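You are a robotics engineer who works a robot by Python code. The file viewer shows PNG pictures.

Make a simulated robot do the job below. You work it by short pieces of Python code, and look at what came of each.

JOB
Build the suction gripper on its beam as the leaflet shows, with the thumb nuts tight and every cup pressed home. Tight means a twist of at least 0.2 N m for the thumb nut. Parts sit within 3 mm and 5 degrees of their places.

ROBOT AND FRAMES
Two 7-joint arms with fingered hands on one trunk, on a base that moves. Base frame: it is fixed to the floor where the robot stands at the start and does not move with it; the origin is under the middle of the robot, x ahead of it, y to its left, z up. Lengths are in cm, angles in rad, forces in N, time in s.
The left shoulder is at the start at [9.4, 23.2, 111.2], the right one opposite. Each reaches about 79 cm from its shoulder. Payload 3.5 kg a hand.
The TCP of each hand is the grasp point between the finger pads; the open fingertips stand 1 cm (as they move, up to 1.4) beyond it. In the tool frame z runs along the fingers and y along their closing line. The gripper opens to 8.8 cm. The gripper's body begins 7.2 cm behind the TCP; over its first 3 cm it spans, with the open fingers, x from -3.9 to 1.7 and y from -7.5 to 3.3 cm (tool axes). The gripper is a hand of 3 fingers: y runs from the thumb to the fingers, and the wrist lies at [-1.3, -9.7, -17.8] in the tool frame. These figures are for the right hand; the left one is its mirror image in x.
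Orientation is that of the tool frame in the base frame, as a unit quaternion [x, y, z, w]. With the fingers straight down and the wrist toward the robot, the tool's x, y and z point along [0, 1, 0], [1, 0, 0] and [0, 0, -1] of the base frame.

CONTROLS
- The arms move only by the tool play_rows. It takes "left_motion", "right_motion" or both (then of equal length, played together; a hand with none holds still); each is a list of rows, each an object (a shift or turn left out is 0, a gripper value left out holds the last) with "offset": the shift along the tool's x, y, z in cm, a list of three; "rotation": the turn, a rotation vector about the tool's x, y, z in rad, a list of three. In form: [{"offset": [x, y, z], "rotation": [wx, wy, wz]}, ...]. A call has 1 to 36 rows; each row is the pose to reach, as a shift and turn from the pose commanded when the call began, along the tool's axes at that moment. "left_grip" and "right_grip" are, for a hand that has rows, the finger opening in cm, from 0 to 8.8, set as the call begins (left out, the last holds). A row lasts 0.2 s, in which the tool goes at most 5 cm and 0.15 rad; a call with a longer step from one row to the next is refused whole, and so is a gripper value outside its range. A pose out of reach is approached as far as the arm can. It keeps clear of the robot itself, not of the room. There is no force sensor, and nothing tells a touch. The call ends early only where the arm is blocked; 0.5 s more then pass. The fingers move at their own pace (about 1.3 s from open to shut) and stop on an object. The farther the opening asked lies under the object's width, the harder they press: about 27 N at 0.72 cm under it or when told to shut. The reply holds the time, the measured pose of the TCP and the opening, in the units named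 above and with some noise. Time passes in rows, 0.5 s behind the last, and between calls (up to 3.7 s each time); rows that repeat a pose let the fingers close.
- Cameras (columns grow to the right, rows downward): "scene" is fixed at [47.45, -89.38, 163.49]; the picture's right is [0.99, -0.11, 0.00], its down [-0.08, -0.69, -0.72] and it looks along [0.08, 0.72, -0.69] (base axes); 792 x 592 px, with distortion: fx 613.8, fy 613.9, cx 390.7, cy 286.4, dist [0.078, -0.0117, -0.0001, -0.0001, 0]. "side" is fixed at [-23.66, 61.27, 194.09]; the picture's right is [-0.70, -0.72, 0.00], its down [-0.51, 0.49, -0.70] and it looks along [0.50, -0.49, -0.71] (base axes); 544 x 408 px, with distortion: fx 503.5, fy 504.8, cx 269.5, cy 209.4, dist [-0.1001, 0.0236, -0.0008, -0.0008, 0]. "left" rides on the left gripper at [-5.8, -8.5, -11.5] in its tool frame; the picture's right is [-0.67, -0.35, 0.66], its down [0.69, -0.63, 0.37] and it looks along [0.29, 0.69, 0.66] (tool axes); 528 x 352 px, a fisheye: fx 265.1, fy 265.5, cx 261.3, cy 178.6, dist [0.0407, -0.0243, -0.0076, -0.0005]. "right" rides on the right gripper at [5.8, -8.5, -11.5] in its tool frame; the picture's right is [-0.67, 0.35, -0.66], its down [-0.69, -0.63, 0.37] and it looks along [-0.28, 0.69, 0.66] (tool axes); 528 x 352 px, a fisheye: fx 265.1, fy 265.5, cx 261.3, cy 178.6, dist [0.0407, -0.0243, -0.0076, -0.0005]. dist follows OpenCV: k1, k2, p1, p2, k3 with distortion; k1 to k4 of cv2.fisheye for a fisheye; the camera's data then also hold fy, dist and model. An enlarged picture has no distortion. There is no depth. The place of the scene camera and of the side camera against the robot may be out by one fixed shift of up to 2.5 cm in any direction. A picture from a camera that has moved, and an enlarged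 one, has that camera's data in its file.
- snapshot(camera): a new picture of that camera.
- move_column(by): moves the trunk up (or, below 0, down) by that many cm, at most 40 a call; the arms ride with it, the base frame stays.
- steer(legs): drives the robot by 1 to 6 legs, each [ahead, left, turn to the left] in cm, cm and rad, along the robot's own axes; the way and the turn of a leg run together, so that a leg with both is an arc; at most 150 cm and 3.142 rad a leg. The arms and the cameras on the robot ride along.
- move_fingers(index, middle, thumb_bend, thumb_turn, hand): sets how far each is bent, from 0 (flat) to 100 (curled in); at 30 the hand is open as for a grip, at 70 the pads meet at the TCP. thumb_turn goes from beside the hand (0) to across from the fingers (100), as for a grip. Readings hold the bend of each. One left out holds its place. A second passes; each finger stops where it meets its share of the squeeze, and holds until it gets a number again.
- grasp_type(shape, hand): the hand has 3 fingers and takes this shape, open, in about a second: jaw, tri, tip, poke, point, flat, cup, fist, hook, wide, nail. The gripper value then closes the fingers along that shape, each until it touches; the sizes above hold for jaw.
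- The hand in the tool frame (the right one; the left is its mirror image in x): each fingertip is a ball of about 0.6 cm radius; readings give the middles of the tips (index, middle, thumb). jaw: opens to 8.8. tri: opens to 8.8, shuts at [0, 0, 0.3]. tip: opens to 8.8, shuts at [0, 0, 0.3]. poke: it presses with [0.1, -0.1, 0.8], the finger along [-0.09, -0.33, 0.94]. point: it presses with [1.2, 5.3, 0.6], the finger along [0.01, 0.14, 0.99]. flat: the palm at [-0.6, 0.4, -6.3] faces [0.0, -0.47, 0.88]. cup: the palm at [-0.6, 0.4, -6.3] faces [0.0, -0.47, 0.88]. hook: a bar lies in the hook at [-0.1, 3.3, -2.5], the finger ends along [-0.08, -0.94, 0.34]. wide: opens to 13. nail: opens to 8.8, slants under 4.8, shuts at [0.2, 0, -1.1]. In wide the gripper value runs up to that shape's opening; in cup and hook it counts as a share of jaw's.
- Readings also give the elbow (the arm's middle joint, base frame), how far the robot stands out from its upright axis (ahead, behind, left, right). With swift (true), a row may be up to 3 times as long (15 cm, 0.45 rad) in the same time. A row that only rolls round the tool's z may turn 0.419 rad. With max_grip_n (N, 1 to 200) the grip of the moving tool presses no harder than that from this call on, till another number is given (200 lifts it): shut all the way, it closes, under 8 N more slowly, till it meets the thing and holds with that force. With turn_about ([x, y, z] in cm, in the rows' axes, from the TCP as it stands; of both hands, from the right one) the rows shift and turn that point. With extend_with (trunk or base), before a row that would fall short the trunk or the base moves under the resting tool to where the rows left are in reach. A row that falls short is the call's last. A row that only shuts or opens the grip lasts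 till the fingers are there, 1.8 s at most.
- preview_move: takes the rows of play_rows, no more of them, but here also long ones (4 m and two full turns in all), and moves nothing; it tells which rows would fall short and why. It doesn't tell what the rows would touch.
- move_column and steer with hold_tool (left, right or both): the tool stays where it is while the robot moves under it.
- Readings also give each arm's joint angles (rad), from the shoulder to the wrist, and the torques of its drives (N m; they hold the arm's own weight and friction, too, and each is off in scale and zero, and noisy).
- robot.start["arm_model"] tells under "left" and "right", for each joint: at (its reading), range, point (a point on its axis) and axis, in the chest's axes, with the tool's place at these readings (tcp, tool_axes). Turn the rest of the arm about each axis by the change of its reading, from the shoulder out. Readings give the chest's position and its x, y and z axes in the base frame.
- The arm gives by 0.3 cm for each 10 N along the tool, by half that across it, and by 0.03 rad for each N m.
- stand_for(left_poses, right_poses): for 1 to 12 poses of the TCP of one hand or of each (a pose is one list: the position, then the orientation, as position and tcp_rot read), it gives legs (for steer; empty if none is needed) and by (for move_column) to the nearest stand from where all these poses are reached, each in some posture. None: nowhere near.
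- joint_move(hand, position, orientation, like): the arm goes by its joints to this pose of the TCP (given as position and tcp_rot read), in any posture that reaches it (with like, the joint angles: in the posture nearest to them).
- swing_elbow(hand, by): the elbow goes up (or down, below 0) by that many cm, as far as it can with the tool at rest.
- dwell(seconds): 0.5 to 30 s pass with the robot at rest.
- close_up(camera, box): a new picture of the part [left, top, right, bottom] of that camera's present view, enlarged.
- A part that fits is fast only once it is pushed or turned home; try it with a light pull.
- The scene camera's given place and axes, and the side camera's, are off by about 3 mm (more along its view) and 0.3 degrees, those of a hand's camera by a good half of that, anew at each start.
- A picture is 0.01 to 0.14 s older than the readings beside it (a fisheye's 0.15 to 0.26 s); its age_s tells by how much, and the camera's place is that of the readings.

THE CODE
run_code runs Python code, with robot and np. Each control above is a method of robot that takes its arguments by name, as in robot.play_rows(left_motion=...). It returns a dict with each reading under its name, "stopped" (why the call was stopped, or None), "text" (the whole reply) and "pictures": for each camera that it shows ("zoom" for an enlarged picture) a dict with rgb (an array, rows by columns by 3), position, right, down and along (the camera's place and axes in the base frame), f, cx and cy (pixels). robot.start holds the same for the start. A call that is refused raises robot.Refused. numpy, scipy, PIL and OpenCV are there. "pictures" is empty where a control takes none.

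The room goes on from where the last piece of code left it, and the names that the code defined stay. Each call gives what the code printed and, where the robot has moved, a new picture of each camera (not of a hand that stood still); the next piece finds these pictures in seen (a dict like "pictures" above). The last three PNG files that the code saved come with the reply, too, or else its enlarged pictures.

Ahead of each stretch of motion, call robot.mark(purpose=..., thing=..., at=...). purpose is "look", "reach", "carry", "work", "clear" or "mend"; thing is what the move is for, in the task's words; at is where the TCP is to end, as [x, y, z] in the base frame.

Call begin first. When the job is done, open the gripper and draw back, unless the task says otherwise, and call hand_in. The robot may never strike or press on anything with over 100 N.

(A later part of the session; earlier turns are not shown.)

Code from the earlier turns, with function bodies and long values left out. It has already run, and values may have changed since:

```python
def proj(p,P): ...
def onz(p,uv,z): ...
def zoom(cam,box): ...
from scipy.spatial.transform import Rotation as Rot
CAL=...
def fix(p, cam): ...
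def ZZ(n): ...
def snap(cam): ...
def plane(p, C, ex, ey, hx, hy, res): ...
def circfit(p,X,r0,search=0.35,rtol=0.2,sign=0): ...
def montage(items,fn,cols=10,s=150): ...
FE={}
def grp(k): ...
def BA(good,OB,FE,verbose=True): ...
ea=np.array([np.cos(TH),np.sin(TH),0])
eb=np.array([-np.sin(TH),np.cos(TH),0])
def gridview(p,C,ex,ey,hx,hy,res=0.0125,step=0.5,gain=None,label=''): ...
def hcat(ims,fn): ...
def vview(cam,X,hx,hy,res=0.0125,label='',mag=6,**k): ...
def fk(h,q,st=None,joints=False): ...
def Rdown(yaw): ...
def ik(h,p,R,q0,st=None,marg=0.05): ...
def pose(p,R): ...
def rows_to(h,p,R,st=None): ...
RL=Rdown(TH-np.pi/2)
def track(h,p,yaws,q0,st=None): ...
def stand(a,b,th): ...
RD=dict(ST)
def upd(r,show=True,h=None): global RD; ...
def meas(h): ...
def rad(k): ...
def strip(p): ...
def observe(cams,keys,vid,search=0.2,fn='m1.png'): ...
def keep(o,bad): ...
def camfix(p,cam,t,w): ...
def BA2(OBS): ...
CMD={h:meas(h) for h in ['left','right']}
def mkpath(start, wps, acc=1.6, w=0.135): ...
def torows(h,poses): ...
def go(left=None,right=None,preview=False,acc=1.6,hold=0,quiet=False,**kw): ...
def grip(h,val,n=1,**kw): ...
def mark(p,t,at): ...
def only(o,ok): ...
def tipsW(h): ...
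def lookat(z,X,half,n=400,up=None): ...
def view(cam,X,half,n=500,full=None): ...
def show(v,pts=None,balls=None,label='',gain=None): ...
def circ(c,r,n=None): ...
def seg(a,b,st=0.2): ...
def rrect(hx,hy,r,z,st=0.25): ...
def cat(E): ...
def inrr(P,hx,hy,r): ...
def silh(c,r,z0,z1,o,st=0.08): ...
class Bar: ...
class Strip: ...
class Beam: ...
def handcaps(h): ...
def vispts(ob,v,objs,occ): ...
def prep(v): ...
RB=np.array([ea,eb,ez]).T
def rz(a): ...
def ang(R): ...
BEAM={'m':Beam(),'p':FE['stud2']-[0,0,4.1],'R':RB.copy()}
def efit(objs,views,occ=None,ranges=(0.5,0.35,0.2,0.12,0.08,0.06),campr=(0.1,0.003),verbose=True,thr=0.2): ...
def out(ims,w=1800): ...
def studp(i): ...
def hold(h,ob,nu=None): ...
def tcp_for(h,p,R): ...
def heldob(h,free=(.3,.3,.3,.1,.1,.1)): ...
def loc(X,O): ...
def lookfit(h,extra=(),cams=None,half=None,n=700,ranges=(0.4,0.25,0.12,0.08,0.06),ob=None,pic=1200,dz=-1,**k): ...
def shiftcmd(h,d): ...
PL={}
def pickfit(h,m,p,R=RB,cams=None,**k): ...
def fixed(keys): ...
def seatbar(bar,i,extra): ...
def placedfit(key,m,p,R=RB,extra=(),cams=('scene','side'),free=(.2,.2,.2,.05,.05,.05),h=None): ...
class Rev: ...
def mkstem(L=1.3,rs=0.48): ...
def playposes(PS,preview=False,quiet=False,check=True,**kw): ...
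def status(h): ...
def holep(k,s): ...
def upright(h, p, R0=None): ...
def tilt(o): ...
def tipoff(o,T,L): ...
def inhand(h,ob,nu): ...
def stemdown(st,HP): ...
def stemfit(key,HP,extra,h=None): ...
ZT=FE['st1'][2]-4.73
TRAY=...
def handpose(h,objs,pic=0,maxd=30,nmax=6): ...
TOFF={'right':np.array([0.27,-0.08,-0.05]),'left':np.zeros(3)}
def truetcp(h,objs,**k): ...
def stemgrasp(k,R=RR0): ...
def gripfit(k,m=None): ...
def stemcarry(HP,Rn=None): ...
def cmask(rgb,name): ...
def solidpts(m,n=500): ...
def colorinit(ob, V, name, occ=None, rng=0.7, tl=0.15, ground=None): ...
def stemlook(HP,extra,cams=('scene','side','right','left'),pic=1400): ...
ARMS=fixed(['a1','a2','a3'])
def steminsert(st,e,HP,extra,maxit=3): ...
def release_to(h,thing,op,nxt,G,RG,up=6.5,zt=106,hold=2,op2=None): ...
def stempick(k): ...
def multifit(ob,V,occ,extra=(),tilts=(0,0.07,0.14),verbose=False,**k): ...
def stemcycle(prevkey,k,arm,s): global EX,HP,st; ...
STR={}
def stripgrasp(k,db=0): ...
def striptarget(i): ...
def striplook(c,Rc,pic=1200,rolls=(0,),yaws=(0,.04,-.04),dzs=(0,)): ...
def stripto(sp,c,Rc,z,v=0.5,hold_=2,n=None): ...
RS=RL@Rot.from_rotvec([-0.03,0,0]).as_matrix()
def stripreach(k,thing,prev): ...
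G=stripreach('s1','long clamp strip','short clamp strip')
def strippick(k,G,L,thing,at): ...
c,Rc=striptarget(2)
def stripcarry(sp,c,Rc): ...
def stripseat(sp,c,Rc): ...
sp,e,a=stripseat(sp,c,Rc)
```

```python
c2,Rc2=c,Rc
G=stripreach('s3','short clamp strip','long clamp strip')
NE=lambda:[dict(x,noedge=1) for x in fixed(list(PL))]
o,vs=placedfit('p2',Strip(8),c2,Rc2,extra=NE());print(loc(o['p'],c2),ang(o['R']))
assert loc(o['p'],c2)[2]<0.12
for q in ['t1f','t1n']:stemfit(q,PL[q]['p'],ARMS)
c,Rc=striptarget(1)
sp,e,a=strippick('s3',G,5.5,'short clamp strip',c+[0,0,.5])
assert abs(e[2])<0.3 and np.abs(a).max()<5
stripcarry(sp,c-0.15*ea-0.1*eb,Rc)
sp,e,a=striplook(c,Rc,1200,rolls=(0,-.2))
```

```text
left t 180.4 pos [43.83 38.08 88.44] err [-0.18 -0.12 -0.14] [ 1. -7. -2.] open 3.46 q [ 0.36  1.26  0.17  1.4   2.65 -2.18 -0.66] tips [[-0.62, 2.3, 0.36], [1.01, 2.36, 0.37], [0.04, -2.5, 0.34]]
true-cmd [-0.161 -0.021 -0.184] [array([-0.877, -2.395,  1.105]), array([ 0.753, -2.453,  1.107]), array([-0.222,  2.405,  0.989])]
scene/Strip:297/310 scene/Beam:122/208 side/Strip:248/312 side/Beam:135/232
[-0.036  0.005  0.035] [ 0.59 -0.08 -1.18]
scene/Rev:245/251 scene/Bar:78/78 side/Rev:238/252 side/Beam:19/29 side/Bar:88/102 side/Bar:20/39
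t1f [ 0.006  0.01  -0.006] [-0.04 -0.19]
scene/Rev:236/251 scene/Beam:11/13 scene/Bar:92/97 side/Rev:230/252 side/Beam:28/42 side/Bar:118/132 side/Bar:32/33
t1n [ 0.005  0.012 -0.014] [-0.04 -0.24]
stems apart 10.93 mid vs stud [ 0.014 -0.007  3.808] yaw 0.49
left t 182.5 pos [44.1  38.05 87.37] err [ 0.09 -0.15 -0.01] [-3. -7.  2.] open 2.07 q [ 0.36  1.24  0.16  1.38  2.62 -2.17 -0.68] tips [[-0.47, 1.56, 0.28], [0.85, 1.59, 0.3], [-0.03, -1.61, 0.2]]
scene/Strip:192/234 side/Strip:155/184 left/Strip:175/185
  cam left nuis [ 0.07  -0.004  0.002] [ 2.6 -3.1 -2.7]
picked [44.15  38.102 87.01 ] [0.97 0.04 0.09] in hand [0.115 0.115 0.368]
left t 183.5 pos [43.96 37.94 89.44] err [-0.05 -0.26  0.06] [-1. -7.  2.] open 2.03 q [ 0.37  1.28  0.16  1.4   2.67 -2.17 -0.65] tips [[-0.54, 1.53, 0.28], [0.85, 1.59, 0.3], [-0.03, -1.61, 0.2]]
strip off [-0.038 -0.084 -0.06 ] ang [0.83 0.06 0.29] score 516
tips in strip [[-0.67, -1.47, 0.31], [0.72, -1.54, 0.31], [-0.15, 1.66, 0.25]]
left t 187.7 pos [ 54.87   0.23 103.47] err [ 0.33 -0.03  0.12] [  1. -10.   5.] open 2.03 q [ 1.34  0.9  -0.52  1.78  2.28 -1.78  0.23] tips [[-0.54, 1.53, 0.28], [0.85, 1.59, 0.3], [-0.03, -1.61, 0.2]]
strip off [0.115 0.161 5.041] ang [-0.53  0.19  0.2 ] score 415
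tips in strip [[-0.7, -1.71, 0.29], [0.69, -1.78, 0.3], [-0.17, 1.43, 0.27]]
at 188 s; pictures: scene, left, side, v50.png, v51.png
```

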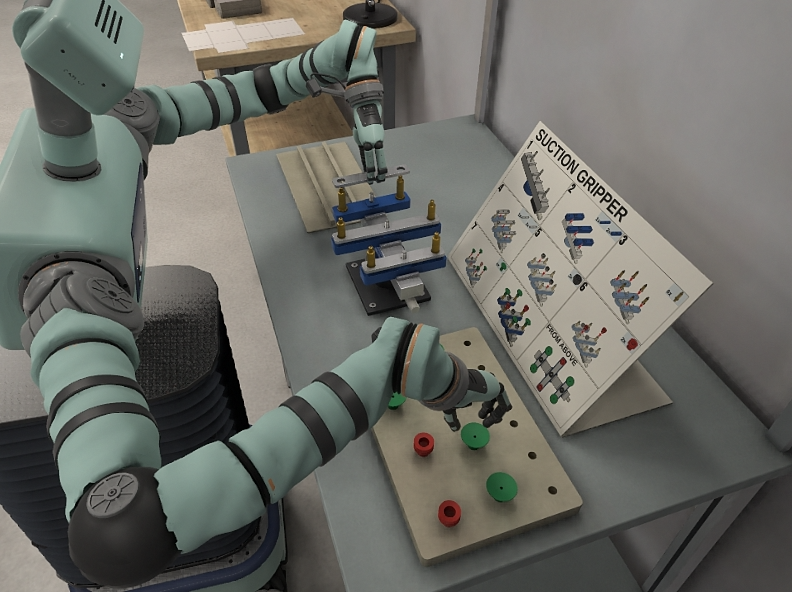

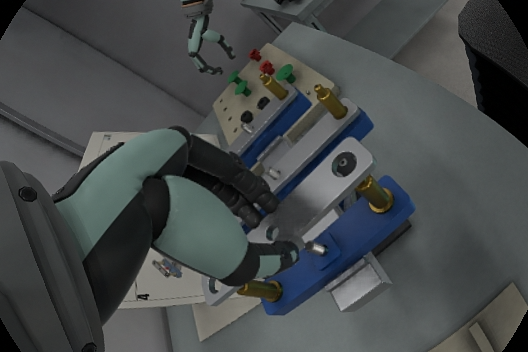

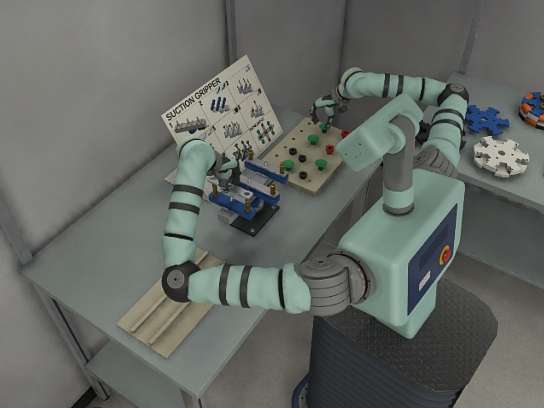

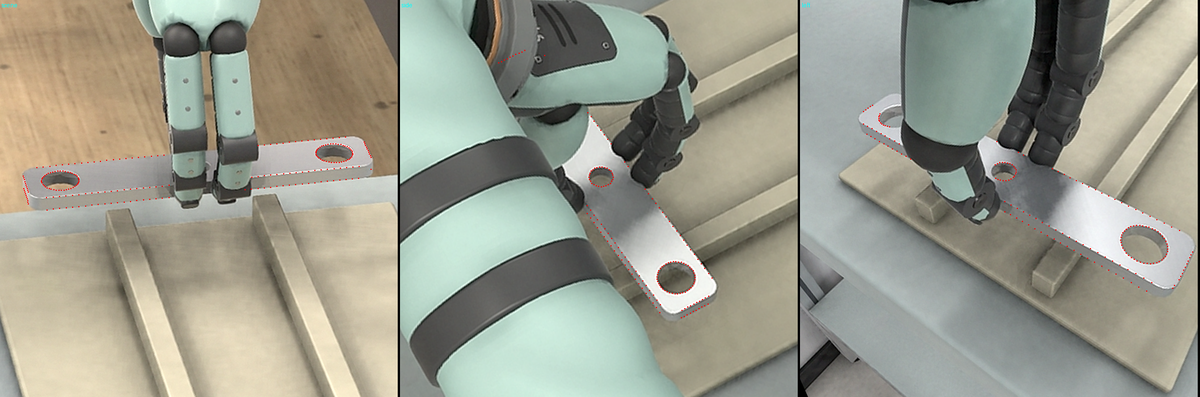

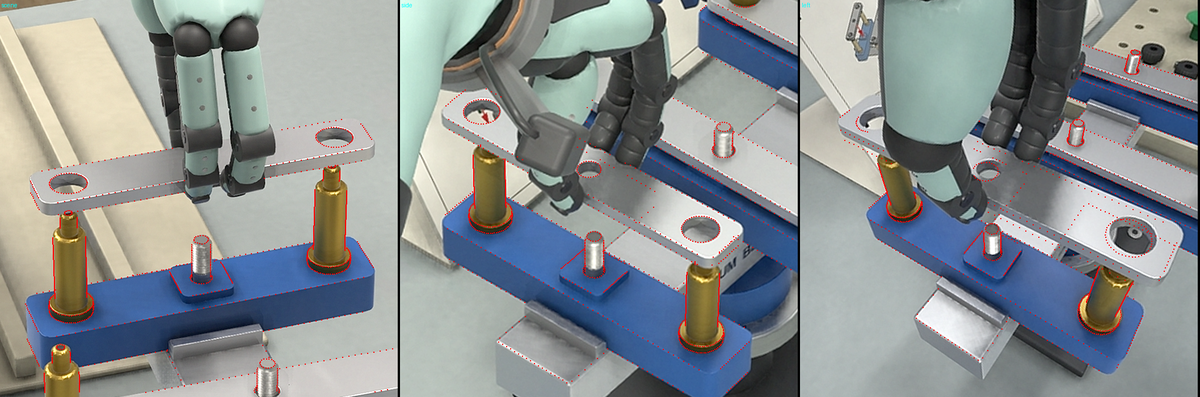

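```python
sp,e,a=stripseat(sp,c,Rc)
c1,Rc1=c,Rc
for i in(1,2,3):
    p=studp(i)+[0,0,4.3];y0=0.8;q0,e_=ik('right',p,Rdown(y0),np.array([1.7,0.7,-0.9,1.8,1.8,-1.8,1.3]),RD)
    A=track('right',p,y0+np.arange(0,4,0.1),q0,RD);B=track('right',p,y0-np.arange(0,4,0.1),q0,RD)
    print(i,A[-1],B[-1])
    for y in [2.4,2.0,1.5,1.0,0.5,0,-0.5,-0.9]:
        q=min(A+B,key=lambda t:abs(t[0]-y))[1];print('   ',y,q,fk('right',q,RD,True)[2][3])
```

```text
left t 189.0 pos [ 54.8   -0.13 102.26] err [ 0.34 -0.21  0.2 ] [-1. -8.  8.] open 2.02 q [ 1.32  0.89 -0.54  1.79  2.25 -1.77  0.23] tips [[-0.54, 1.53, 0.28], [0.85, 1.59, 0.3], [0.14, -1.62, 0.2]]
strip off [ 0.03  -0.135  3.827] ang [ 0.    0.2  -1.24] score 590
tips in strip [[-0.75, -1.72, 0.23], [0.64, -1.75, 0.23], [-0.14, 1.45, 0.2]]
left t 190.4 pos [ 54.7    0.14 100.55] err [ 0.3  -0.05  0.02] [2. 0. 3.] open 2.02 q [ 1.27  0.87 -0.52  1.82  2.2  -1.77  0.23] tips [[-0.54, 1.53, 0.28], [0.85, 1.59, 0.3], [0.14, -1.62, 0.2]]
strip off [-0.048  0.004  2.208] ang [ 0.07  0.38 -0.36] score 454
tips in strip [[-0.7, -1.54, 0.34], [0.7, -1.57, 0.34], [-0.09, 1.63, 0.32]]
left t 191.9 pos [54.66 -0.06 98.68] err [ 0.21 -0.26 -0.09] [ 0. -1.  7.] open 2.02 q [ 1.22  0.86 -0.52  1.84  2.14 -1.74  0.21] tips [[-0.54, 1.53, 0.28], [0.85, 1.59, 0.3], [0.14, -1.62, 0.2]]
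strip off [-0.042  0.016  0.405] ang [-0.06 -0.02  0.65] score 462
tips in strip [[-0.81, -1.65, 0.22], [0.59, -1.69, 0.22], [-0.17, 1.51, 0.2]]
1 (np.float64(2.8), array([ 1.833,  0.053, -0.689,  0.553,  2.812, -2.642, -0.579])) (np.float64(-1.0), array([ 2.484,  0.041, -2.025,  1.039,  2.774, -1.993,  2.952]))
    2.4 [ 1.681  0.21  -0.698  0.953  2.507 -2.184 -0.404] [ 46.973 -27.423 108.291]
    2.0 [ 1.586  0.317 -0.703  1.243  2.231 -1.882 -0.11 ] [ 47.686 -31.337 106.25 ]
    1.5 [ 1.551  0.427 -0.775  1.519  1.899 -1.648  0.399] [ 48.034 -34.69  105.987]
    1.0 [ 1.617  0.487 -0.908  1.686  1.645 -1.644  1.058] [ 48.32  -35.615 108.202]
    0.5 [ 1.764  0.472 -1.076  1.719  1.612 -1.846  1.76 ] [ 48.27  -33.677 112.096]
    0 [ 1.969  0.397 -1.28   1.611  1.829 -2.059  2.396] [ 47.021 -29.72  117.149]
    -0.5 [ 2.172  0.27  -1.498  1.38   2.187 -2.175  2.87 ] [ 44.189 -24.734 121.331]
    -0.9 [ 2.433  0.102 -1.904  1.116  2.624 -2.01   2.952] [ 38.935 -19.265 125.355]
2 (np.float64(2.6), array([ 1.622,  0.365, -0.692,  1.032,  2.812, -2.504, -0.39 ])) (np.float64(-1.1), array([ 2.535,  0.256, -2.138,  1.341,  2.72 , -1.826,  2.952]))
    2.4 [ 1.589  0.44  -0.72   1.155  2.656 -2.247 -0.375] [ 48.213 -34.788 107.39 ]
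    2.0 [ 1.495  0.528 -0.673  1.391  2.363 -1.953 -0.124] [ 47.957 -38.282 105.52 ]
    1.5 [ 1.447  0.633 -0.702  1.65   2.02  -1.698  0.331] [ 47.492 -41.685 105.137]
    1.0 [ 1.499  0.707 -0.819  1.834  1.734 -1.651  0.957] [ 47.486 -43.098 107.129]
    0.5 [ 1.645  0.712 -0.998  1.905  1.643 -1.835  1.669] [ 47.948 -41.696 110.896]
    0 [ 1.867  0.654 -1.235  1.845  1.814 -2.064  2.351] [ 47.864 -38.006 116.289]
    -0.5 [ 2.102  0.542 -1.491  1.667  2.138 -2.172  2.88 ] [ 46.273 -32.966 121.672]
    -0.9 [ 2.43   0.376 -1.937  1.46   2.481 -1.89   2.952] [ 41.278 -26.648 128.312]
3 (np.float64(2.4000000000000004), array([ 1.526,  0.643, -0.724,  1.24 ,  2.805, -2.338, -0.4  ])) (np.float64(-1.3), array([ 2.579,  0.386, -2.322,  1.474,  2.761, -1.728,  2.952]))
    2.4 [ 1.526  0.643 -0.724  1.24   2.805 -2.338 -0.4  ] [ 47.89  -41.17  107.468]
    2.0 [ 1.419  0.717 -0.63   1.446  2.505 -2.038 -0.188] [ 46.941 -44.395 105.492]
    1.5 [ 1.344  0.82  -0.612  1.696  2.156 -1.747  0.208] [ 45.641 -47.861 104.807]
    1.0 [ 1.367  0.909 -0.699  1.898  1.84  -1.636  0.786] [ 45.023 -49.799 106.36 ]
    0.5 [ 1.496  0.934 -0.871  2.008  1.678 -1.785  1.492] [ 45.605 -49.124 109.502]
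    0 [ 1.716  0.892 -1.12   1.996  1.78  -2.055  2.214] [ 46.611 -46.014 114.228]
    -0.5 [ 1.979  0.798 -1.417  1.862  2.073 -2.216  2.825] [ 46.565 -41.295 120.011]
    -0.9 [ 2.369  0.642 -1.923  1.687  2.332 -1.892  2.952] [ 42.91  -34.729 128.548]
at 192 s; pictures: scene, left, side, v52.png
```

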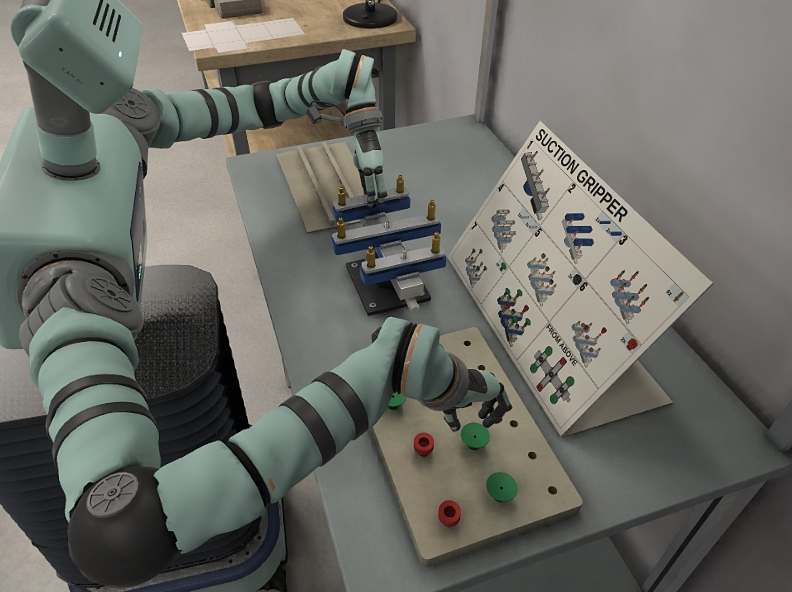

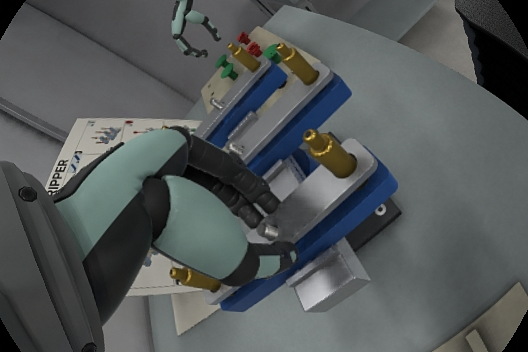

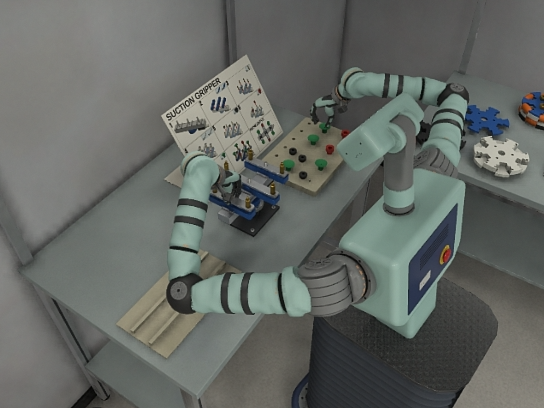

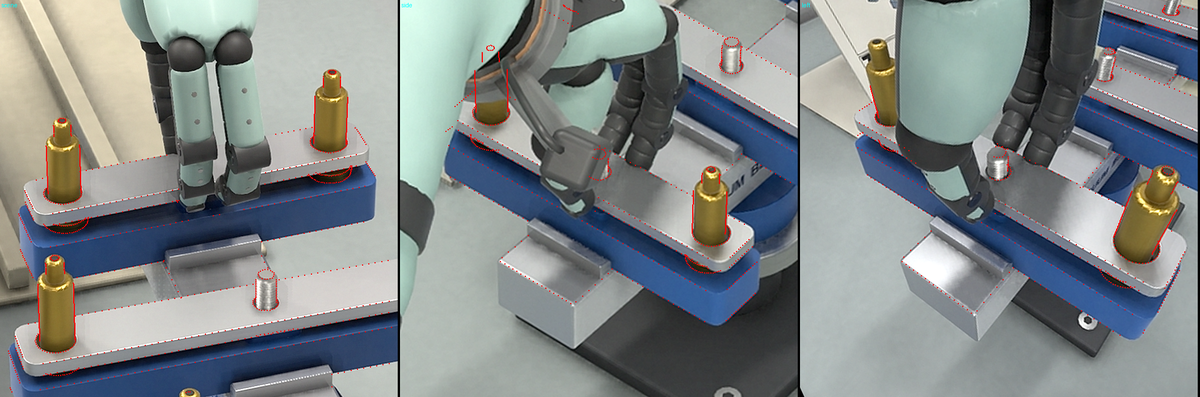

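```python
s=snap('scene');print('pins',onz(ZZ('sc_t2'),[(82,193),(515,372)],ZT+0.55))
PINS=onz(ZZ('sc_t2'),[(82,193),(515,372)],ZT+0.55)
def clearance(k,yaw,op,skip=()):
    R=Rdown(yaw);c=np.r_[FE[k][:2],ZT+1.05];y=op/2+0.6
    pts=[(np.array([.5,y,0]),.65),(np.array([-.9,y,0]),.65),(np.array([0,-y,0]),.8),(np.array([.6,y+1.0,-1.4]),.8),(np.array([-1,y+1.0,-1.4]),.8),(np.array([0,-y-.7,-1.5]),.85)]
    m=9
    for q,r in pts:
        P=c+R@q
        for pin in PINS:m=min(m,np.hypot(max(np.linalg.norm((P-pin)[:2])-.28,0),max(P[2]-pin[2],0))-r)
        for kk,o in TRAY.items():
            if kk!=k and kk[0] in 'ngr' and kk not in skip:m=min(m,np.linalg.norm((P-o['p'])[:2])-{'n':1.3,'g':2.0,'r':1.4}[kk[0]]-r)
    return round(m,2)
for k,sk in [('n3',()),('n2',('n3',)),('n1',('n2','n3'))]:print(k,[(y,clearance(k,y,3.7,sk)) for y in [0.2,.5,.8,1.1,1.4,1.7]])
p0,R0=CMD['left'];mark('clear','short clamp strip',[46.5,26,101]);grip('left',3.6,quiet=True)
go(left=[(np.r_[p0[:2],106],R0,3,3),(np.array([48,20,104]),RL,4.6,4),(np.array([46.5,26,101.]),RL,3)])
o,vs=placedfit('p1',Strip(5.5),c1,Rc1,extra=NE());print(loc(o['p'],c1),ang(o['R']))
for q in ['t1f','t1n','t2f','t2n','t3f','t3n']:stemfit(q,PL[q]['p'],[dict(x,noedge=1) for x in fixed([z for z in PL if z!=q])])
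out([show(view(c,studp(2)+[0,0,3],12,700)) for c in['scene','left']],1400)
```

```text
pins [[ 52.963 -29.799  87.986]
 [ 63.225 -36.688  87.986]]
n3 [(0.2, np.float64(-0.24)), (0.5, np.float64(-0.12)), (0.8, np.float64(0.44)), (1.1, np.float64(1.14)), (1.4, np.float64(1.82)), (1.7, np.float64(2.17))]
n2 [(0.2, np.float64(0.4)), (0.5, np.float64(1.03)), (0.8, np.float64(1.16)), (1.1, np.float64(0.36)), (1.4, np.float64(0.05)), (1.7, np.float64(0.05))]
n1 [(0.2, np.float64(-0.35)), (0.5, np.float64(-0.44)), (0.8, np.float64(0.17)), (1.1, np.float64(1.15)), (1.4, np.float64(1.2)), (1.7, np.float64(1.41))]
left t 196.1 pos [ 46.58  25.75 100.96] err [ 0.08 -0.25 -0.04] [ 3. -6.  8.] open 3.6 q [ 0.68  1.44 -0.02  1.73  2.75 -2.   -0.26] tips [[-0.5, 2.38, 0.42], [0.98, 2.24, 0.25], [-0.03, -2.43, 0.2]]
scene/Strip:194/249 scene/Beam:42/102 side/Strip:240/251 side/Beam:101/141
[-0.041 -0.013  0.036] [-0.39 -0.08  1.  ]
scene/Rev:155/161 side/Rev:137/150 side/Beam:17/21
t1f [-0.006 -0.002 -0.001] [-0.   -0.07]
scene/Rev:149/159 scene/Beam:3/4 side/Rev:141/152 side/Beam:28/32
t1n [-0.011 -0.028 -0.006] [-0.21  0.26]
scene/Rev:154/160 side/Rev:140/153
t2f [-0.007 -0.008  0.011] [-0.05 -0.15]
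scene/Rev:152/159 side/Rev:135/152 side/Beam:7/9
t2n [-0.023 -0.027  0.006] [ 0.3  -0.48]
scene/Rev:150/159 side/Rev:111/151 side/Beam:14/14
t3f [ 0.012 -0.065  0.022] [-0.08 -0.15]
scene/Rev:149/156 scene/Beam:9/10 side/Rev:137/156 side/Beam:12/20
t3n [ 0.077  0.067 -0.004] [ 0.14 -0.42]
at 196 s; pictures: scene, left, side, v53.png
```

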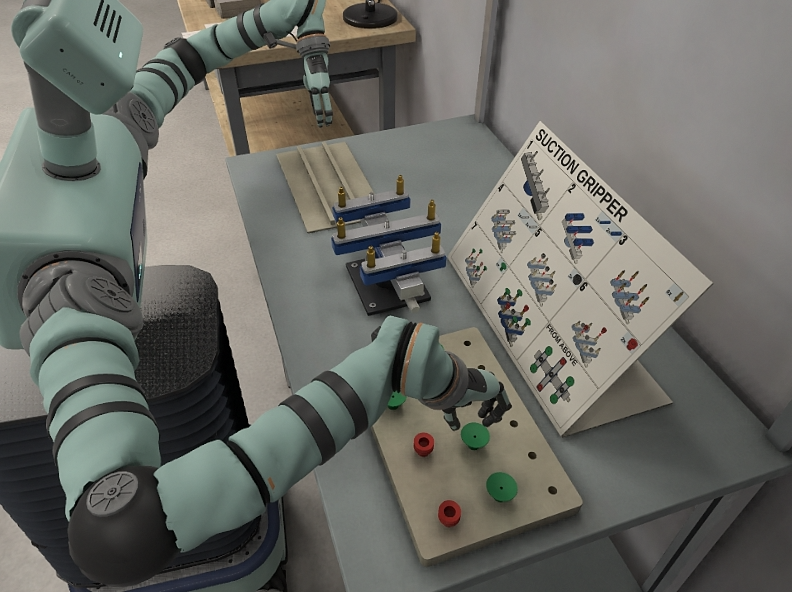

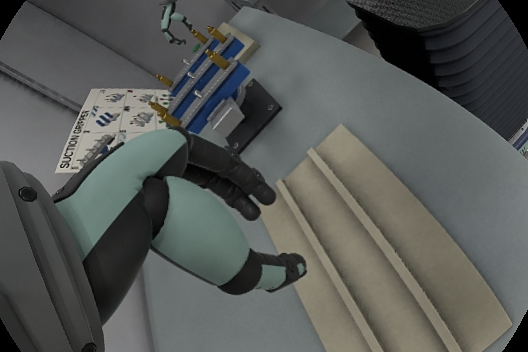

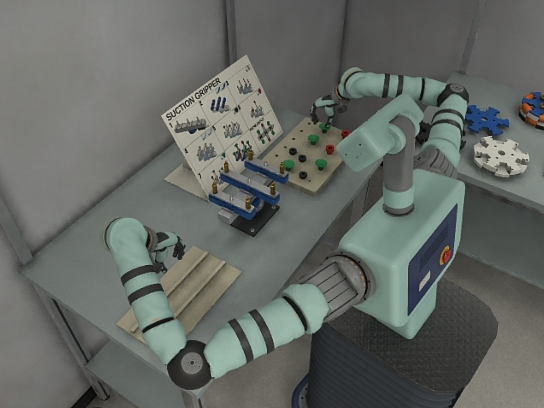

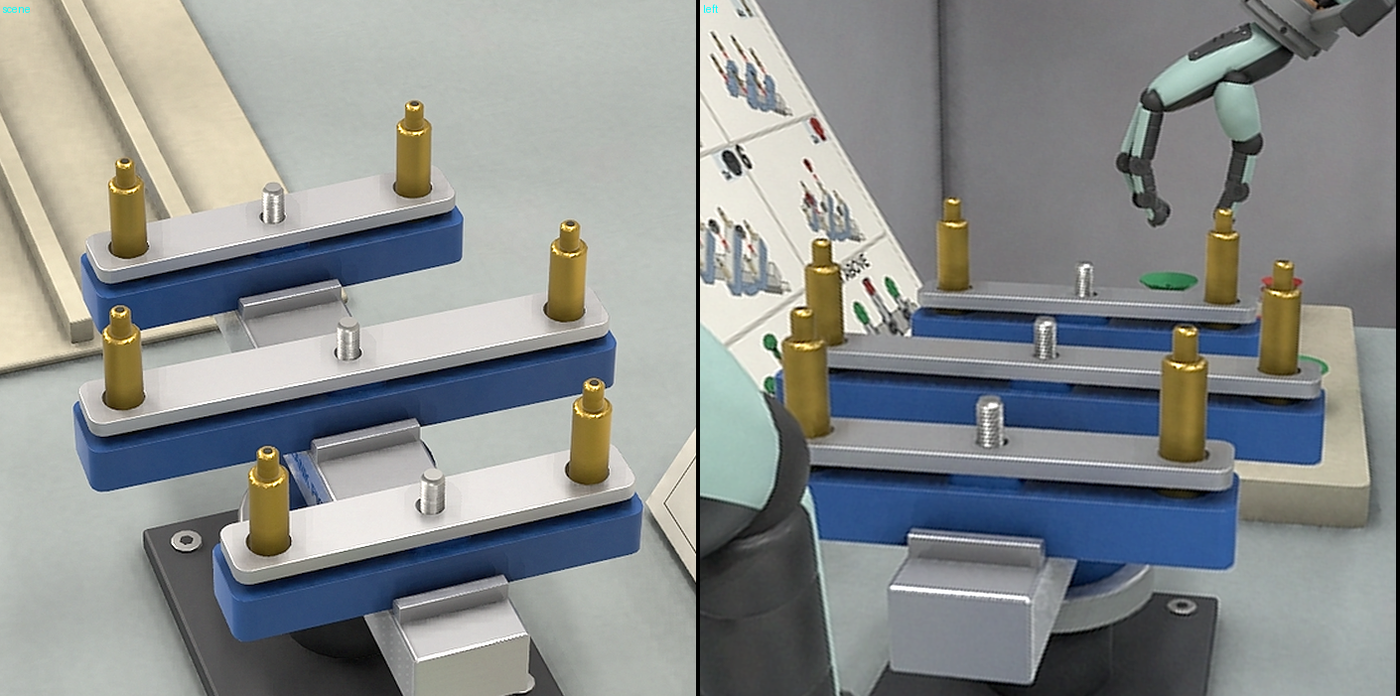

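```python
for k in ['a2','a3','t2n','t2f']:TRAY.pop(k,None)
def roundgrasp(k,R,zc,xo=-0.12):return np.r_[FE[k][:2],ZT+zc+0.3]-R@np.array([xo,0,0])
RN=Rdown(1.3);G=roundgrasp('n3',RN,1.08)
mark('reach','thumb nut',G)
go(right=[(G+[0,0,5],RN,3.5,2.5),(G+[0,0,0.3],RN,1.1)],right_grip=3.8,hold=2,acc=1.4)
def SCN():return list(TRAY.values())+[PL[k] for k in PL if k[0] in 'at']
pt,Rt=truetcp('right',SCN(),maxd=35,pic=1200);print('nut in hand',Rt.T@(FE['n3']-pt),'true-cmd',pt-CMD['right'][0])
T=pt+np.array(RD['right_fingertips'])@Rt.T
out([show(view(c,pt-[0,0,.3],3.6,400),balls=[(t,0.5) for t in T] if c!='right' else None) for c in['scene','side','right']],1200)
```

```text
right t 199.4 pos [ 66.14 -35.99  89.05] err [ 0.19 -0.24 -0.07] [ 4. -1. -6.] open 3.75 q [ 1.04  1.16 -0.63  1.47  2.22 -1.48 -0.37] tips [[0.53, 2.45, 0.33], [-0.93, 2.57, 0.31], [0.0, -2.6, 0.16]]
right/Rev:143/157 right/Rev:5/21 right/Rev:128/224 right/Rev:19/19 right/Rev:26/32 right/Rev:147/226 right/Rev:138/226 right/Rev:215/219
  cam right nuis [0.013 0.265 0.205] [-3.9 -4.   1.4]
nut in hand [-0.2    0.002  0.24 ] true-cmd [-0.079  0.02   0.188]
at 199 s; pictures: scene, right, side, v54.png, v55.png
```

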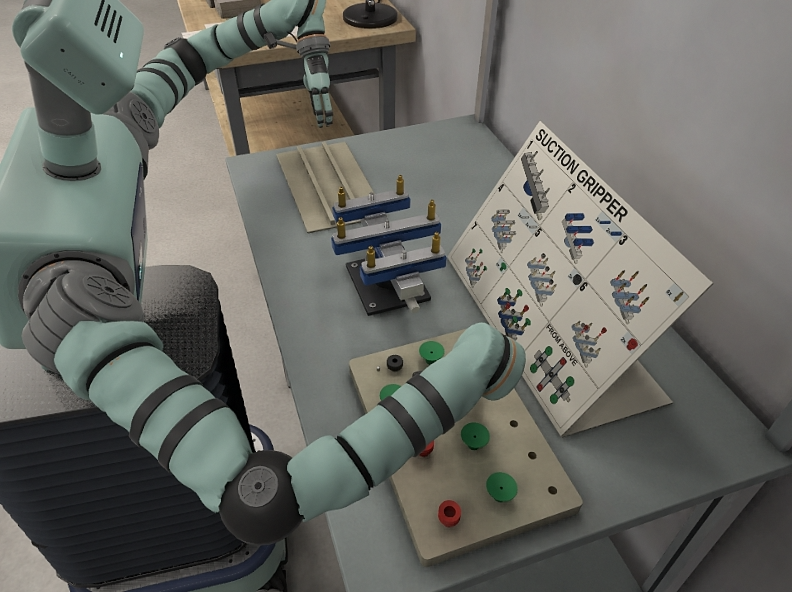

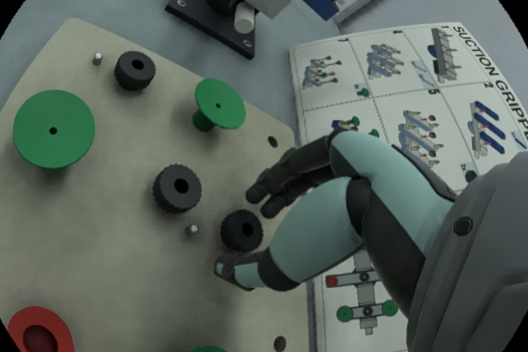

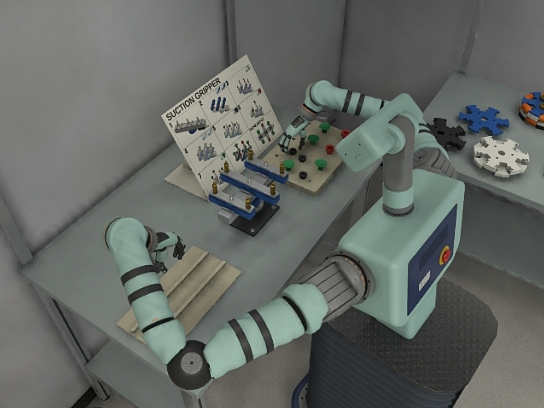

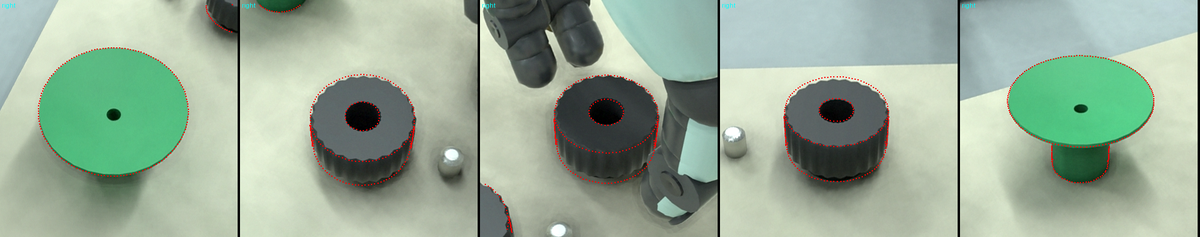

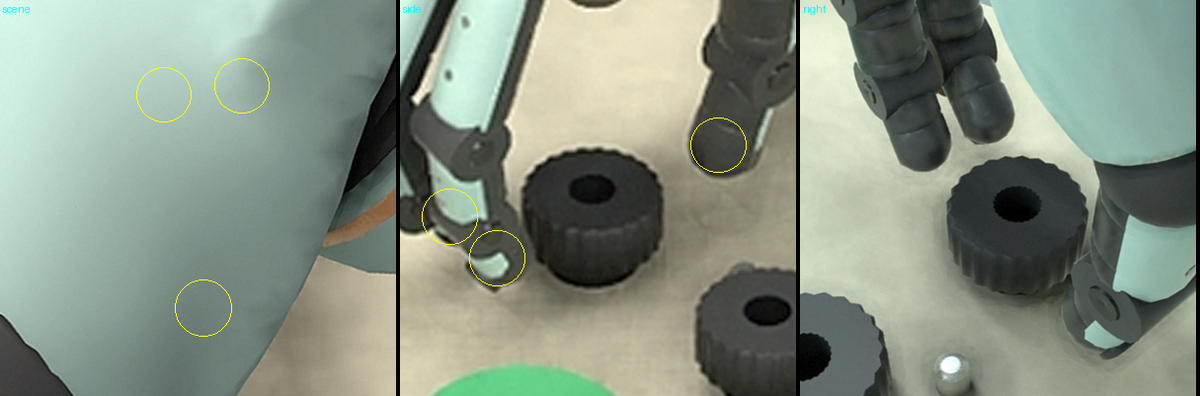

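```python
NUT=Rev([(1.28,.55,1.55)],[(.42,1.63),(1.25,1.63),(1.25,.52),(.93,0.02)],[(0.03,.93),(.52,.93),(.53,1.25),(1.60,1.25)],3.0,1.0)
for k in TRAY:
    if k[0]=='n':TRAY[k]['m']=NUT
CMD['right']=(pt,RN)
go(right=[(roundgrasp('n3',RN,1.05,-0.15),RN,0.5)],max_grip_n=10)
upd(robot.move_fingers(index=62,middle=62,thumb_bend=63,hand='right'));print(RD['right_bend'],RD['right_fingertips'],RD['right_opening'])
TRAY.pop('n3')
def roundlook(ob,cams,extra,pic=1200,half=3.6,dz=-0.3,tilts=(0,0.06),occs=0.85,**k):
    V=[view(c,ob['p']+ob['R']@ob['m'].c+[0,0,dz],half,500) for c in cams]
    ob,vs,nu=multifit(ob,V,handcaps('right')*[1,1,1,occs],extra=extra,tilts=tilts,campr=(.2,.003),**k)
    if pic:out([show(v,v['pts']) for v in vs],pic)
    return ob,nu
def caminhand(ob,nu,h='right'):
    p,R=meas(h);n=nu[h];R=Rot.from_rotvec(n[3:]).as_matrix()@R;p=p+n[:3]+R@TOFF[h]
    return (R.T@(ob['p']-p)).round(2),np.degrees(R.T@ob['R'][:,2])[:2].round(1)
nut,nu=roundlook({'m':NUT,'p':np.r_[FE['n3'][:2],ZT],'R':RB.copy(),'free':[.2,.2,.1,.05,.05,.001]},['side','right'],[],verbose=True)
print(loc(nut['p'],np.r_[FE['n3'][:2],ZT]),tilt(nut),caminhand(nut,nu));hold('right',nut)
```

```text
right t 200.3 pos [ 66.16 -36.07  88.63] err [ 0.24 -0.33 -0.16] [ 4. -1. -6.] open 3.75 q [ 1.03  1.15 -0.63  1.46  2.22 -1.47 -0.38] tips [[0.53, 2.45, 0.33], [-0.93, 2.57, 0.31], [0.0, -2.6, 0.16]]
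[61.0, 62.0, 61.0, 100.0] [[0.5, 1.52, 0.44], [-0.88, 1.6, 0.48], [0.06, -1.66, 0.26]] 1.76
side/Rev:126/213 right/Rev:132/165
  cam right nuis [-0.039 -0.125  0.21 ] [-0.1  0.4  0. ]
[-0.049 -0.213 -0.066] [-0.2  -1.98] (array([-0.16,  0.27,  1.53]), array([-0.9, -1.7]))
at 201 s; pictures: scene, right, side, v56.png
```

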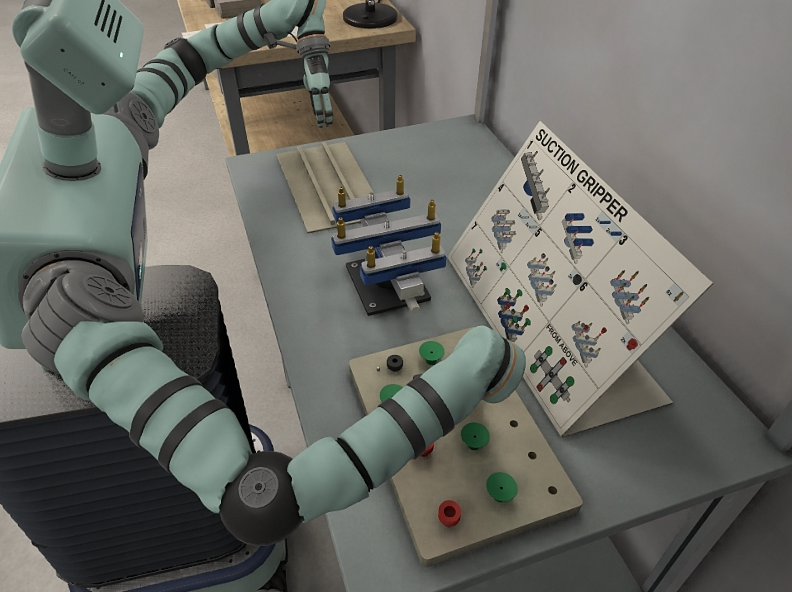

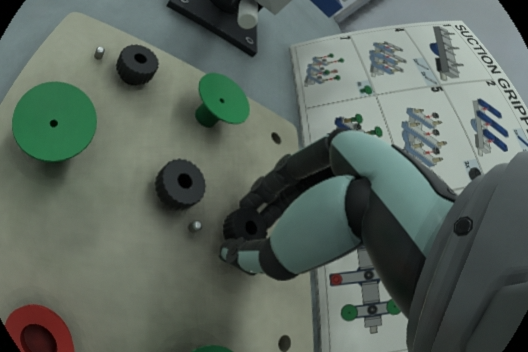

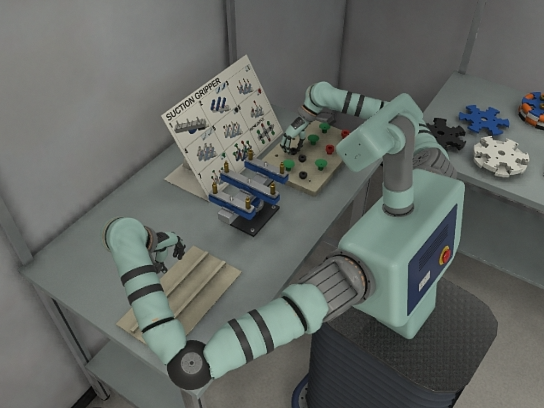

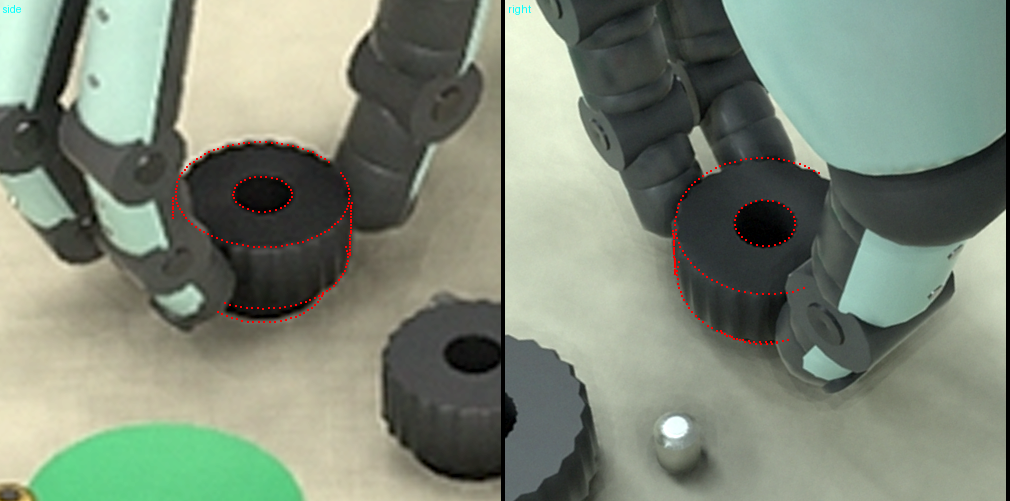

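```python
def studtop(i):return studp(i)+[0,0,4.1]
def nutcarry(i,yaw):
    p0,R0=CMD['right'];pT,RT=upright('right',studtop(i)+[0,0,0.7],Rdown(yaw))
    mark('carry','thumb nut',pT-[0,0,0.9])
    go(right=[(p0+[0,0,1.2],R0,0.8),(np.r_[p0[:2],107],R0,4,7),(np.r_[pT[:2],107],RT,4.6,3),(pT+[0,0,1.2],RT,2),(pT,RT,0.8)],acc=1.3,hold=2)
def nutlook(i,cams=('side','right','left'),pic=1400,ob=None,verbose=False,**k):
    ob=ob or heldob('right',(.3,.3,.3,.06,.06,.001));V=[prep(view(c,ob['p']+[0,0,0.3],4.2,600)) for c in cams];best=None;occ=handcaps('right')*[1,1,1,0.85]
    ex=[BEAM]+fixed([q for q in PL if q!=f'n{i}'])
    V,nu0=efit(ex,V,occ,ranges=(.3,.3,.15,.08),verbose=False,campr=(.25,.004))
    for d in([0,0,0],[.3,0,0],[-.3,0,0],[0,.3,0],[0,-.3,0]):
        o=dict(ob);o['p']=ob['p']+d;efit([o],V,occ,ranges=(.3,.15,.08),verbose=False,campr=(.003,.0001),thr=0.15)
        if best is None or o['score']>best['score']:best=o
    vs,nu=efit([best]+ex,V,occ,ranges=(.1,.06),verbose=verbose,campr=(.1,.002),thr=0.15)
    for h in nu:nu[h]=nu[h]+nu0[h]
    if pic:out([show(v,v['pts']) for v in vs],pic)
    e=loc(best['p'],studtop(i));print('nut off',e,'tilt',tilt(best),'score',round(best['score']),'in hand',caminhand(best,nu) if 'right' in nu else '');return best,e,nu
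nutcarry(1,2.3)
nut,e,nu=nutlook(1,cams=('scene','side','right','left'),pic=1800,verbose=True)
```

```text
right t 206.0 pos [ 54.63  -0.03 101.78] err [ 0.19 -0.27 -0.15] [ 2.  3. -3.] open 1.7 q [ 1.74  0.34 -0.85  1.1   2.53 -1.98 -0.37] tips [[0.54, 1.52, 0.22], [-0.88, 1.6, 0.48], [0.09, -1.66, 0.35]]
scene/Rev:33/187 scene/Beam:11/46 scene/Bar:1/38 scene/Strip:16/120 side/Rev:47/78 side/Beam:25/33 side/Bar:14/30 side/Bar:15/42 side/Rev:62/65 side/Rev:52/63 side/Strip:26/26 side/Strip:102/125 right/Rev:41/178 right/Beam:13/29 right/Bar:37/54 right/Strip:8/111 left/Rev:61/78 left/Beam:54/71 left/Bar:36/49 left/Bar:45/48 left/Bar:43/43 left/Rev:3/6 left/Rev:59/77 left/Strip:55/83 left/Strip:63/98 left/Strip:114/116
  cam left nuis [ 0.001 -0.005 -0.002] [ 0.1 -0.5 -0. ]
  cam right nuis [-0.002  0.041 -0.077] [ 0.3  0.2 -0.3]
nut off [-0.444  0.031  0.766] tilt [2.09 3.1 ] score 168 in hand (array([-0.46,  0.32,  1.22]), array([-4. ,  0.1]))
at 206 s; pictures: scene, right, side, v57.png
```

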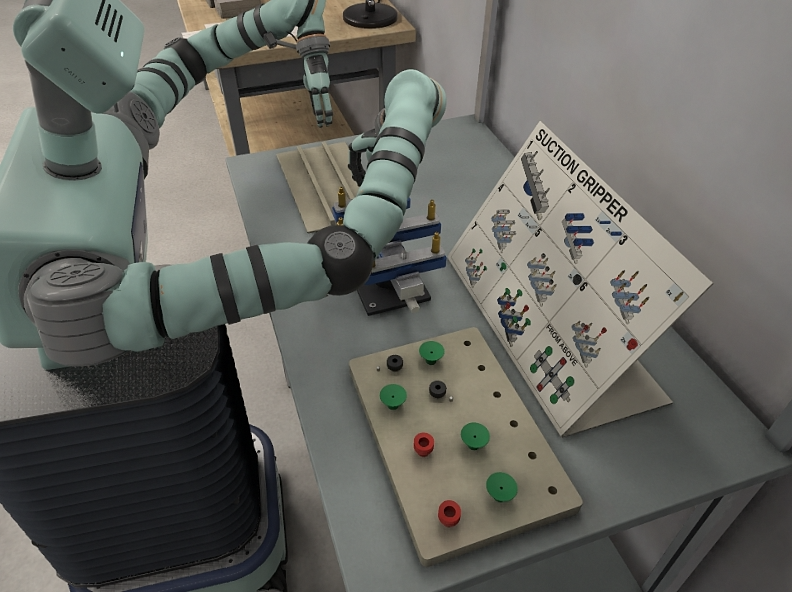

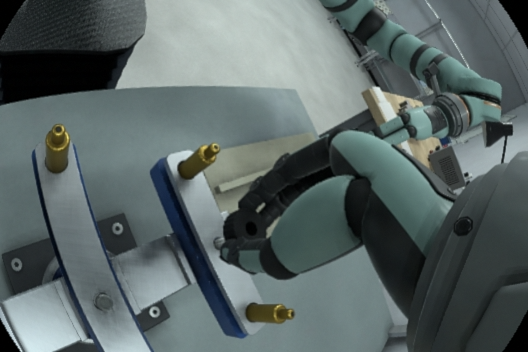

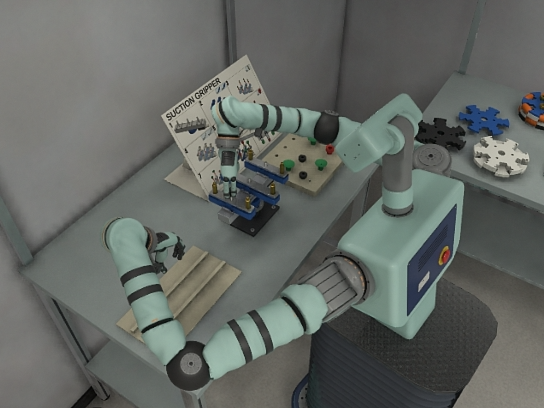

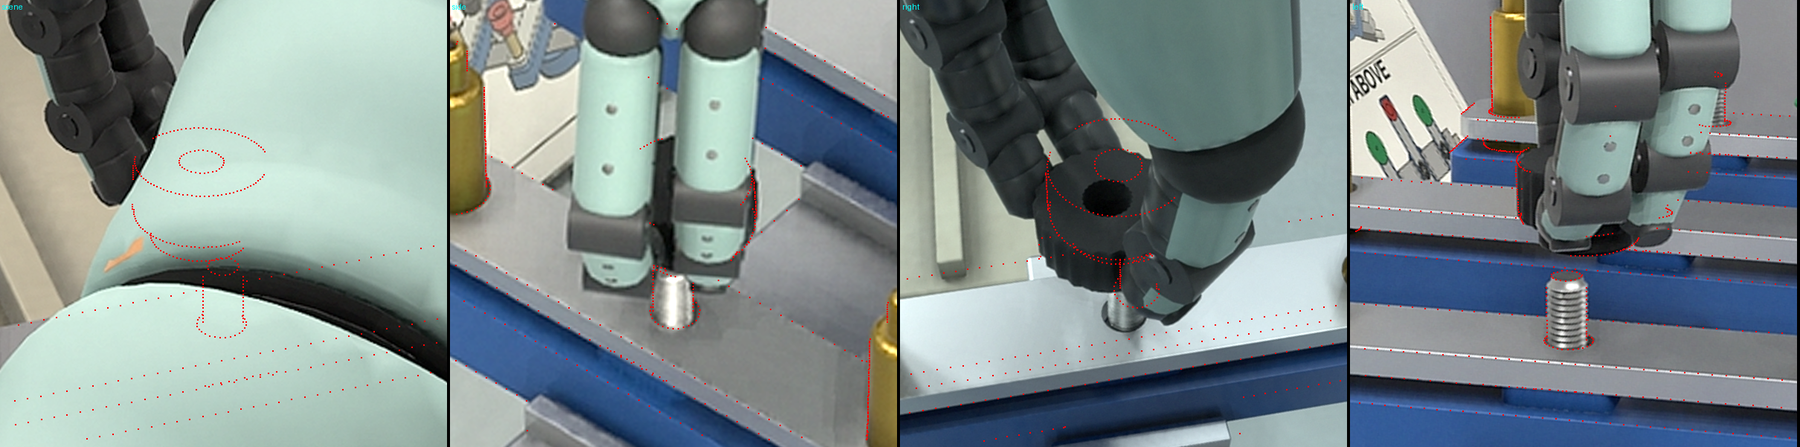

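```python
Rc_=np.array([[-0.67,0.35,-0.66],[-0.69,-0.63,0.37],[-0.28,0.69,0.66]])
CAL['right']=(CAL['right'][0]-Rc_@TOFF['right'],CAL['right'][1]);TOFF['right']=np.zeros(3)
BW={'right':np.array([-0.2,0.25,0.22]),'left':np.array([-0.1,0.03,0.05])}
_fix0=fix
def fix(p,cam):
    q=_fix0(p,cam)
    if cam in BW:q['position']=q['position']+BW[cam]
    return q
def meas(h):return np.array(RD[h+'_position'])+BW[h],Rot.from_quat(RD[h+'_tcp_rot']).as_matrix()
def handpose(h,objs,pic=0,maxd=30,nmax=5,allobjs=None):
    full=snap(h);occ=handcaps(h);c=[]
    for o in objs:
        X=o['p']+o['R']@o['m'].c;uv=proj(full,X)[0];D=np.linalg.norm(X-full['position']);d=(X-full['position'])/D
        e=occ[:,:3]-full['position'];hid=(np.linalg.norm(e-np.outer(e@d,d),axis=1)<occ[:,3]).any()
        if 25<uv[0]<503 and 25<uv[1]<327 and D<maxd and not hid:c.append((D,X,o))
    c.sort(key=lambda t:t[0]);V=[view(h,X,min(o['m'].size,6),400,full) for D,X,o in c[:nmax]]
    vs,nu=efit([dict(o,free=None) for o in (allobjs or [t[2] for t in c[:nmax]])],V,occ,ranges=(.3,.3,.2,.12,.08,.06),campr=(.2,.003),verbose=bool(pic))
    if pic:out([show(v,v['pts']) for v in vs],pic)
    p,R=meas(h);n=nu[h];return p+n[:3],Rot.from_rotvec(n[3:]).as_matrix()@R
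def ASM():return [BEAM]+[PL[k] for k in PL]
def tcpbeam(pic=0):return handpose('right',[PL[k] for k in PL if k[0]=='t']+[{'m':NUT,'p':studp(i)+[0,0,2],'R':RB} for i in(1,2,3)],pic=pic,allobjs=ASM())
def partinhand(m,guess,pic=0,half=3.0,starts=((0,0,0),(.25,0,0),(-.25,0,0),(0,.25,0),(0,-.25,0))):
    # pose of the held part in the true tool frame, from the hand camera alone
    p,R=meas('right');pl,Rl=guess;v=prep(view('right',p+R@(pl+Rl@m.c),half,600));best=None;occ=handcaps('right')*[1,1,1,0.9]
    for d in starts:
        o={'m':m,'p':p+R@(pl+d),'R':R@Rl,'free':[.3,.3,.15,.05,.05,.001]}
        vs,_=efit([o],[v],occ,ranges=(.3,.15,.08,.05),campr=(1e-4,1e-5),verbose=False,thr=0.12)
        if best is None or o['score']>best[0]['score']:best=(o,vs)
    o,vs=best
    if pic:out([show(vs[0],vs[0]['pts'],gain=2.5)],pic)
    return R.T@(o['p']-p),R.T@o['R'],o
pt,Rt=tcpbeam(pic=1500)
pl,Rl,o=partinhand(NUT,(np.array([-0.16,0.1,1.5]),np.diag([1,-1,-1.])),pic=600)
print(pt-meas('right')[0],pt-CMD['right'][0]);print('in hand',pl,np.degrees(Rl[:2,2]),o['sd'],'off',loc(pt+Rt@pl,studtop(1)))
```

```text
right/Beam:56/58 right/Bar:58/73 right/Strip:66/94 right/Bar:37/56 right/Rev:121/142 right/Strip:51/88 right/Beam:3/4 right/Bar:24/47 right/Rev:138/140 right/Strip:93/97 right/Beam:15/35 right/Bar:20/31 right/Strip:68/76 right/Bar:39/40 right/Rev:132/148 right/Strip:97/97
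  cam right nuis [-0.024 -0.141  0.007] [ 1.3 -0.9 -0.2]
[-0.024 -0.141  0.007] [-0.034 -0.162  0.082]
in hand [-0.079  0.171  1.58 ] [-1.876 -1.737] [0.012 0.048 0.059 0.01  0.014 0.001] off [-0.363  0.125  0.604]
at 206 s; pictures: v58.png, v59.png
```

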